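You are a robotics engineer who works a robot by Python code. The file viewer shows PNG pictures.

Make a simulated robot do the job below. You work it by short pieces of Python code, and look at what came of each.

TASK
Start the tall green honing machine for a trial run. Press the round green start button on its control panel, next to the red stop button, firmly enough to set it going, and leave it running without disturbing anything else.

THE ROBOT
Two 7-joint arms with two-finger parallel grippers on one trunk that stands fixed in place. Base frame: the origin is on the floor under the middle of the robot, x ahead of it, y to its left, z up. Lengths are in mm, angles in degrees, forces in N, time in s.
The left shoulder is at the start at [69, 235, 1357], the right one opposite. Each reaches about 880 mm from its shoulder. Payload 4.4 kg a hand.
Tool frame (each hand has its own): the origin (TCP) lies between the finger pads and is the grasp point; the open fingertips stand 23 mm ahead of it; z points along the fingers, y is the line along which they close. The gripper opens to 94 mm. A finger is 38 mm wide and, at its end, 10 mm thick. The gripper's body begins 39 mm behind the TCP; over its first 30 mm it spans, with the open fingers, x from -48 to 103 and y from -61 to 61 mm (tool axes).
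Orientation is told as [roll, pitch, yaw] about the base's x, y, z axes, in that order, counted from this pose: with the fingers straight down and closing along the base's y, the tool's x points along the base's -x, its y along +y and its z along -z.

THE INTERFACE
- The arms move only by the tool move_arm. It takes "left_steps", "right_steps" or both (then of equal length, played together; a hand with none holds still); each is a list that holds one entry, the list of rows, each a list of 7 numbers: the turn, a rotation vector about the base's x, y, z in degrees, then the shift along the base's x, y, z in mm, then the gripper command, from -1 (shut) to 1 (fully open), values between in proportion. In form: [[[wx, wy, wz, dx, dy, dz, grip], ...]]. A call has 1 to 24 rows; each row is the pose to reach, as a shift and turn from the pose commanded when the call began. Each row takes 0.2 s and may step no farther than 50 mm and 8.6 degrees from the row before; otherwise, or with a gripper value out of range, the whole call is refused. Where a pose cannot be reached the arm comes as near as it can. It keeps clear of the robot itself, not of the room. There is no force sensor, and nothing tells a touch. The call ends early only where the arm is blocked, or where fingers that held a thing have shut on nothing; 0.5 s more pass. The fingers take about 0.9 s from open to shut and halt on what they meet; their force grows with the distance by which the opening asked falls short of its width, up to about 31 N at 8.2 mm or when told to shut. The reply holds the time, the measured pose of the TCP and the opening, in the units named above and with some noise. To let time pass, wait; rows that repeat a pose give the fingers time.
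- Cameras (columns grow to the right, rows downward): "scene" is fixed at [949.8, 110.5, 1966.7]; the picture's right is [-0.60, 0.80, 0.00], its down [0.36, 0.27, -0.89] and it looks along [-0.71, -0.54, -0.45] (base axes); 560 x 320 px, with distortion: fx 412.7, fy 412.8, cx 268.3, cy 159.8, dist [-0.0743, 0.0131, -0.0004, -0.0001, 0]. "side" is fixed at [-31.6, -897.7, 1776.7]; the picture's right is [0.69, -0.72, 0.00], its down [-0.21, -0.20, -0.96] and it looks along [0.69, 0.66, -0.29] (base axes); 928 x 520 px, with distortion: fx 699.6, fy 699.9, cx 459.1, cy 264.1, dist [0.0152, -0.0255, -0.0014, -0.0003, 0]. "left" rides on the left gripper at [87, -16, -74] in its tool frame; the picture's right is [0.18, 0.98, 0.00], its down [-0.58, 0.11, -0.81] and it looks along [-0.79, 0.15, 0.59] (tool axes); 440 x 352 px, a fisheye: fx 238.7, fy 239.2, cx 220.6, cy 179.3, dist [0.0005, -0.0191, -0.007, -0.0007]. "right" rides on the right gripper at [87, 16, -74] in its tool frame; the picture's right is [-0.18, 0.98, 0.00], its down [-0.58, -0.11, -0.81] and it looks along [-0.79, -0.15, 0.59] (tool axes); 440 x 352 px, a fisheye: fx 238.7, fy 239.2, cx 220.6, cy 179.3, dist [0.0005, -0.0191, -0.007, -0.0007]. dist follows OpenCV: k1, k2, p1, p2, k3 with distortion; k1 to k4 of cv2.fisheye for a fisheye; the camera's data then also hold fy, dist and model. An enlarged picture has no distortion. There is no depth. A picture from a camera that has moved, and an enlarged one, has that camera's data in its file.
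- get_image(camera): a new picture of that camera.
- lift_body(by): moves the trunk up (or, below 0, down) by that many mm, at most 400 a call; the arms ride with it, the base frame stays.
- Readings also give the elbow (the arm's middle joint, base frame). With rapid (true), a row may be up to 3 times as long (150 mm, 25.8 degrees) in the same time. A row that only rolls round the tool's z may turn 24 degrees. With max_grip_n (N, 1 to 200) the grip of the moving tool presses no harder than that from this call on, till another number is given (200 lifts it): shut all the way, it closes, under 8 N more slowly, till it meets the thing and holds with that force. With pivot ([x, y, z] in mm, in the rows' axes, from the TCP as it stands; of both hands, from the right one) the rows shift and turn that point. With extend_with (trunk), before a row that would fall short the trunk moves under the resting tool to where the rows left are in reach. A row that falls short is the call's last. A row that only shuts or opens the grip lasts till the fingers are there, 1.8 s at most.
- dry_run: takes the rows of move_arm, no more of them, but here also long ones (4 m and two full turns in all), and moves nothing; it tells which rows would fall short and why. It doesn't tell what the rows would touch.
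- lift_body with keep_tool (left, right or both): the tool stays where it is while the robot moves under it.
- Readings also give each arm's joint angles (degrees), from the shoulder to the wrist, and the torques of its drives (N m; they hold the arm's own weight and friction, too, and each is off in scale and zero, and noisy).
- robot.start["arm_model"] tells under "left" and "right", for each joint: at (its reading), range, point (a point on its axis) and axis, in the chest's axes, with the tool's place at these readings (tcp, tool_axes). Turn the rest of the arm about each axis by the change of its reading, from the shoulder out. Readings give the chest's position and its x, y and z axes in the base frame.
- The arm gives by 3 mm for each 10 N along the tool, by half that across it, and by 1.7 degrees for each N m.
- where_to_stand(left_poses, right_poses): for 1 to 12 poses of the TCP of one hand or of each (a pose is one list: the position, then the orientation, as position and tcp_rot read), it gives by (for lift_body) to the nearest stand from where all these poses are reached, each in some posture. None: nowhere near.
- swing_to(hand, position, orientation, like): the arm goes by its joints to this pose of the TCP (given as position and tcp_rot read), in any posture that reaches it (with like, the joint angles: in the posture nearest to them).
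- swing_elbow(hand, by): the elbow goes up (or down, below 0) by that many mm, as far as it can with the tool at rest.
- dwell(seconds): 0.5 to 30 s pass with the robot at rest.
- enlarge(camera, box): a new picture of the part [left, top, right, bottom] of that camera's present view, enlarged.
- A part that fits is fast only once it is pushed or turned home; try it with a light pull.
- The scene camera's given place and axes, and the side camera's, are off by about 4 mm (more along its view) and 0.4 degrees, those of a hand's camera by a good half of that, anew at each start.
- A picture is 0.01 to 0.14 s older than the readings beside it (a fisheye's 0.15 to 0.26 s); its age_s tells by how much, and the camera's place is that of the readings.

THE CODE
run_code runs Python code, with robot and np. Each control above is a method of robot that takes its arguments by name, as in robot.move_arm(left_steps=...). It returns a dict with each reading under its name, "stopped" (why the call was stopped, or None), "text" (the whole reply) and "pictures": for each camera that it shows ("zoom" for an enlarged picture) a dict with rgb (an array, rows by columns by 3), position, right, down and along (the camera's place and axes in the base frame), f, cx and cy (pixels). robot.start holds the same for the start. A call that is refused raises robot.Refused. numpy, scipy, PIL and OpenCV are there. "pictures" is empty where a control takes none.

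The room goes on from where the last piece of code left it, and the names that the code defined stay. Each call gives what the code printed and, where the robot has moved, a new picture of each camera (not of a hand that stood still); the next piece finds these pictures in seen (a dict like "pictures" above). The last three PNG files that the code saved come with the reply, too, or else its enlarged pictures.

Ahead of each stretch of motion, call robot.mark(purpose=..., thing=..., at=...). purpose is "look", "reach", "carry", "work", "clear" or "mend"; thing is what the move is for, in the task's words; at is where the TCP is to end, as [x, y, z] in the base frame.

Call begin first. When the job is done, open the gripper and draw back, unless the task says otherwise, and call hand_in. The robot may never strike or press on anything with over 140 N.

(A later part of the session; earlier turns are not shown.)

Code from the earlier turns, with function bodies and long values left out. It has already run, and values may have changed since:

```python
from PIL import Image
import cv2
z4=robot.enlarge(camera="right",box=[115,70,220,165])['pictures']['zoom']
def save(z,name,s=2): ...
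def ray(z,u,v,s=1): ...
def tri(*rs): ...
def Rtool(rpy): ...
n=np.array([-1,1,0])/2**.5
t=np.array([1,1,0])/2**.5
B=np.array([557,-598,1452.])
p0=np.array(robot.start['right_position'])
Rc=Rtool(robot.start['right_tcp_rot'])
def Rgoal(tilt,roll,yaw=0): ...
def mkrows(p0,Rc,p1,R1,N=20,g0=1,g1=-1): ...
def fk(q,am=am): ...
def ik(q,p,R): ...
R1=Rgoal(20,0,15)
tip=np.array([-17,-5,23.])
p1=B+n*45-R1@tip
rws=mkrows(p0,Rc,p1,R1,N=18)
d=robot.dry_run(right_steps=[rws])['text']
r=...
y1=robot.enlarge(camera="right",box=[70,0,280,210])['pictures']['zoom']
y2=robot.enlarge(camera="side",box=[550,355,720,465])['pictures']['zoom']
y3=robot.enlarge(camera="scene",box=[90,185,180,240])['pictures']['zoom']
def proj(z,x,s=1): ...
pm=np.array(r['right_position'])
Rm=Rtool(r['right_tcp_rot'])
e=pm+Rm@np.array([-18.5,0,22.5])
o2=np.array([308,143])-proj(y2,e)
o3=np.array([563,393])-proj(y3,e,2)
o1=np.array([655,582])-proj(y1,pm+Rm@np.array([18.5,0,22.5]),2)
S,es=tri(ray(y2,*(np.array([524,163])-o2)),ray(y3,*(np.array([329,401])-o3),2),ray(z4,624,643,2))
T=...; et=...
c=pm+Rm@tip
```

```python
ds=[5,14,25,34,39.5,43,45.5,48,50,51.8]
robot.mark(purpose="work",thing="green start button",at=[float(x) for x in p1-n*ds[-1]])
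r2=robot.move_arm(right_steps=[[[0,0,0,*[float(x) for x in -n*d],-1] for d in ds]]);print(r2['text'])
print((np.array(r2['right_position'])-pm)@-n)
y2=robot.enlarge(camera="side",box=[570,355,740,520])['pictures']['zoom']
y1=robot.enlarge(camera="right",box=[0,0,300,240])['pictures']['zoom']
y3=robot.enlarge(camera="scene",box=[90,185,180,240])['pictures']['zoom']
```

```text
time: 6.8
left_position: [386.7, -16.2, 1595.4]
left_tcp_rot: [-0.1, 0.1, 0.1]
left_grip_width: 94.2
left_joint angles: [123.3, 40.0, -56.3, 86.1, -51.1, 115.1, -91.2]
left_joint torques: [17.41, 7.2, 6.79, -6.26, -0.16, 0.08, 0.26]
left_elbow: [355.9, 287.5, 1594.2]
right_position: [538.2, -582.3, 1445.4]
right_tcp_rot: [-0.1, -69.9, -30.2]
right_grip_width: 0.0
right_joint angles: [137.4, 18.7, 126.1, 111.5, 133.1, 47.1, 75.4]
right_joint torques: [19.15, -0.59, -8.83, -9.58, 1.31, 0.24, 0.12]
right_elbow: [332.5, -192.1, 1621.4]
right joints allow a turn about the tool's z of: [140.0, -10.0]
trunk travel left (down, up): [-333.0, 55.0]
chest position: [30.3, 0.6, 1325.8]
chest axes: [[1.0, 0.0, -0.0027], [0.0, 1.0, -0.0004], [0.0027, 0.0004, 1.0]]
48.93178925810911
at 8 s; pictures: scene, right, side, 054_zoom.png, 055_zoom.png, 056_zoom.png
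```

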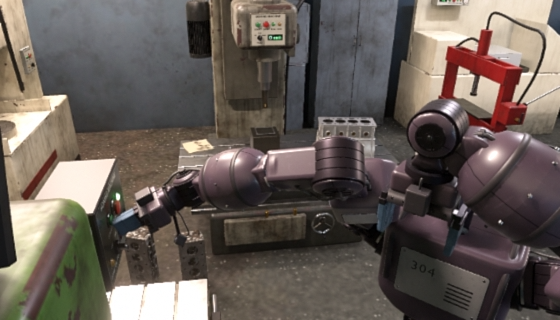

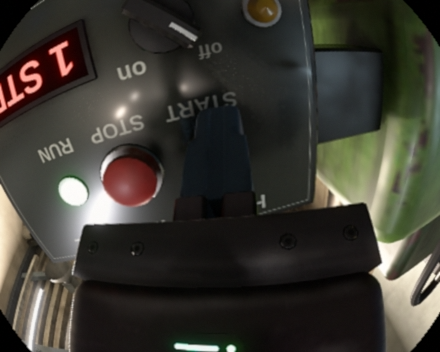

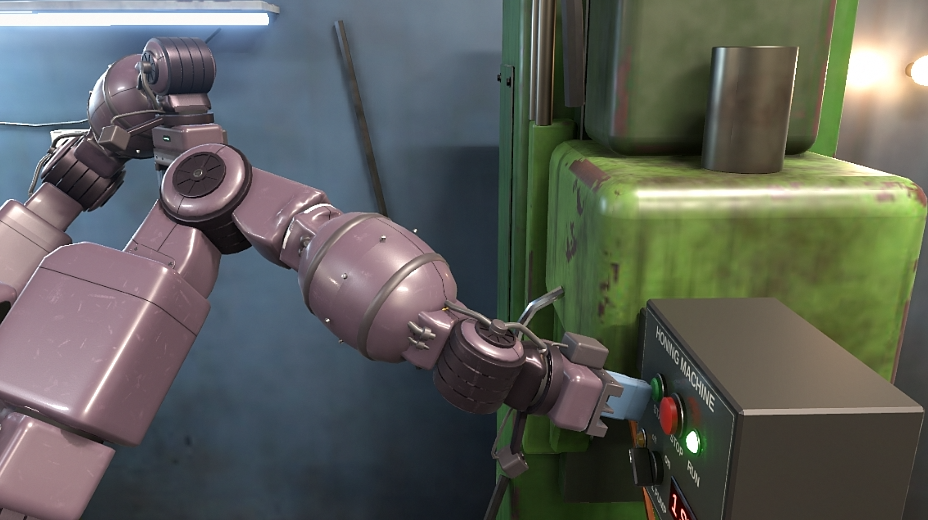

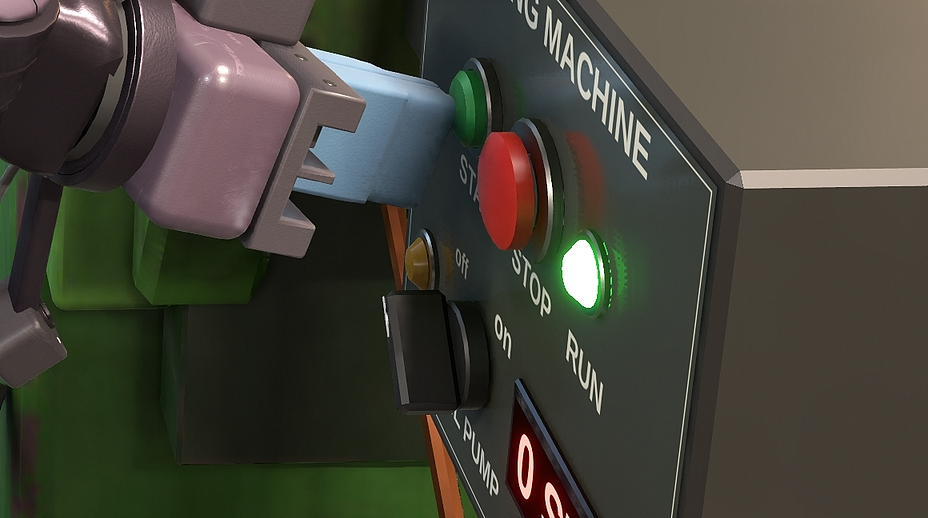

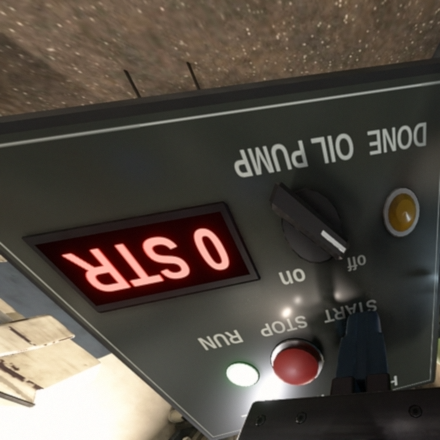

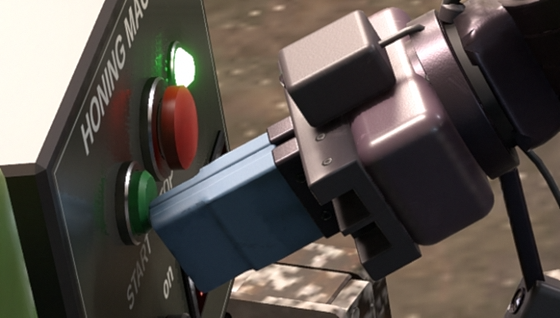

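```python
N=11
back=n*130-t*70+np.array([0,0,40.])
rows=[]
for i in range(N):
    k=(1-np.cos(np.pi*(i+1)/N))/2
    p=n*130*k+(back-n*130)*k**1.5
    rows.append([0,0,0,*[float(x) for x in p],float(np.clip(-1+2*(i-3)/6,-1,1))])
d=robot.dry_run(right_steps=[rows])['text'];print(d)
if d.startswith('every row'):
    robot.mark(purpose="clear",thing="green start button",at=[float(x) for x in p1-n*ds[-1]+back])
    r3=robot.move_arm(right_steps=[rows]);print(r3['text'])
    robot.enlarge(camera="side",box=[570,355,740,520])
```

```text
every row is in reach
time: 12.3
left_position: [389.0, -15.7, 1595.3]
left_tcp_rot: [0.0, 0.1, 0.2]
left_grip_width: 94.2
left_joint angles: [123.4, 40.0, -56.3, 86.0, -51.1, 115.2, -91.2]
left_joint torques: [17.43, 7.46, 6.78, -6.07, -0.13, 0.1, 0.28]
left_elbow: [355.9, 287.5, 1594.2]
right_position: [397.8, -542.5, 1484.0]
right_tcp_rot: [0.3, -70.2, -30.4]
right_grip_width: 93.5
right_joint angles: [152.4, 15.0, 115.6, 131.0, 122.3, 55.0, 69.3]
right_joint torques: [12.27, -2.52, -5.63, -7.57, 0.76, 0.3, 0.14]
right_elbow: [246.9, -146.2, 1680.4]
right joints allow a turn about the tool's z of: [120.0, -10.0]
trunk travel left (down, up): [-333.0, 55.0]
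chest position: [31.2, 0.7, 1325.9]
chest axes: [[1.0, 0.0, -0.0036], [0.0, 1.0, 0.0], [0.0036, 0.0, 1.0]]
at 13 s; pictures: scene, right, side, 060_zoom.png
```

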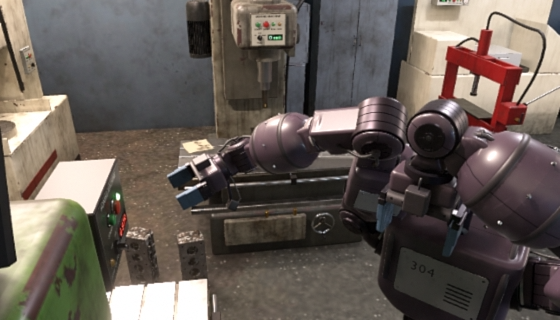

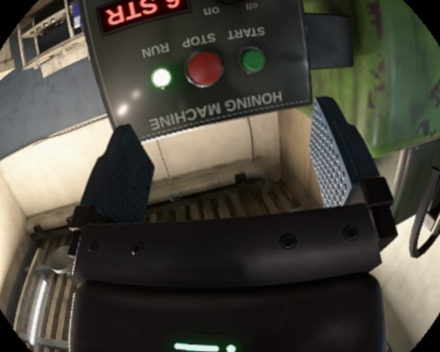

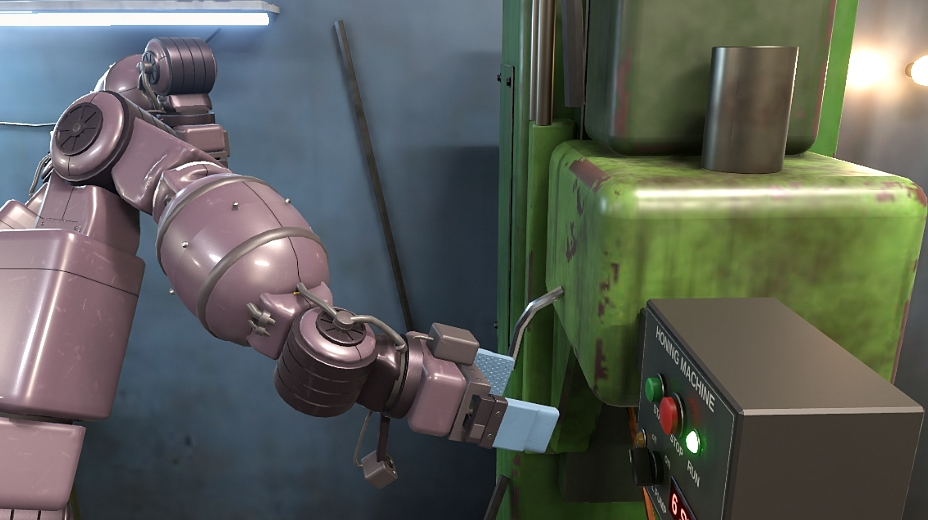

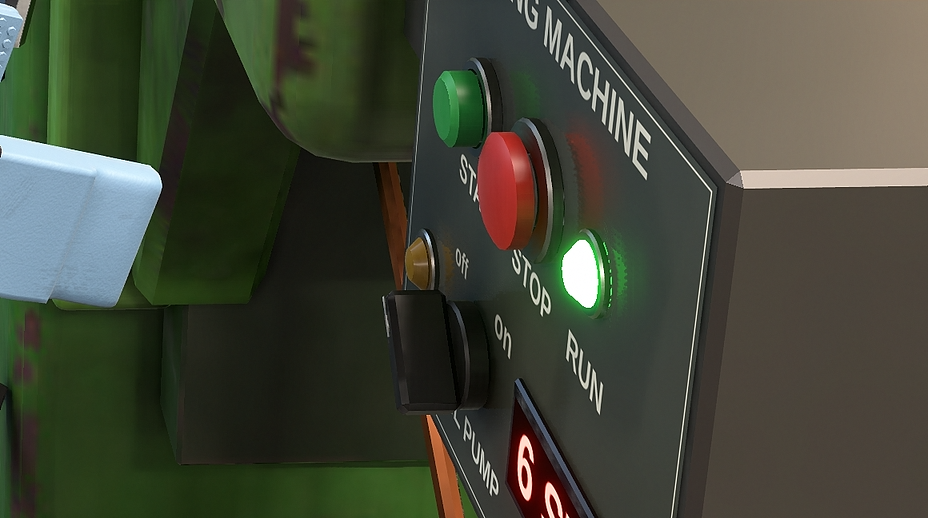

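Request:
hand_in()

```text
Handed in.
```

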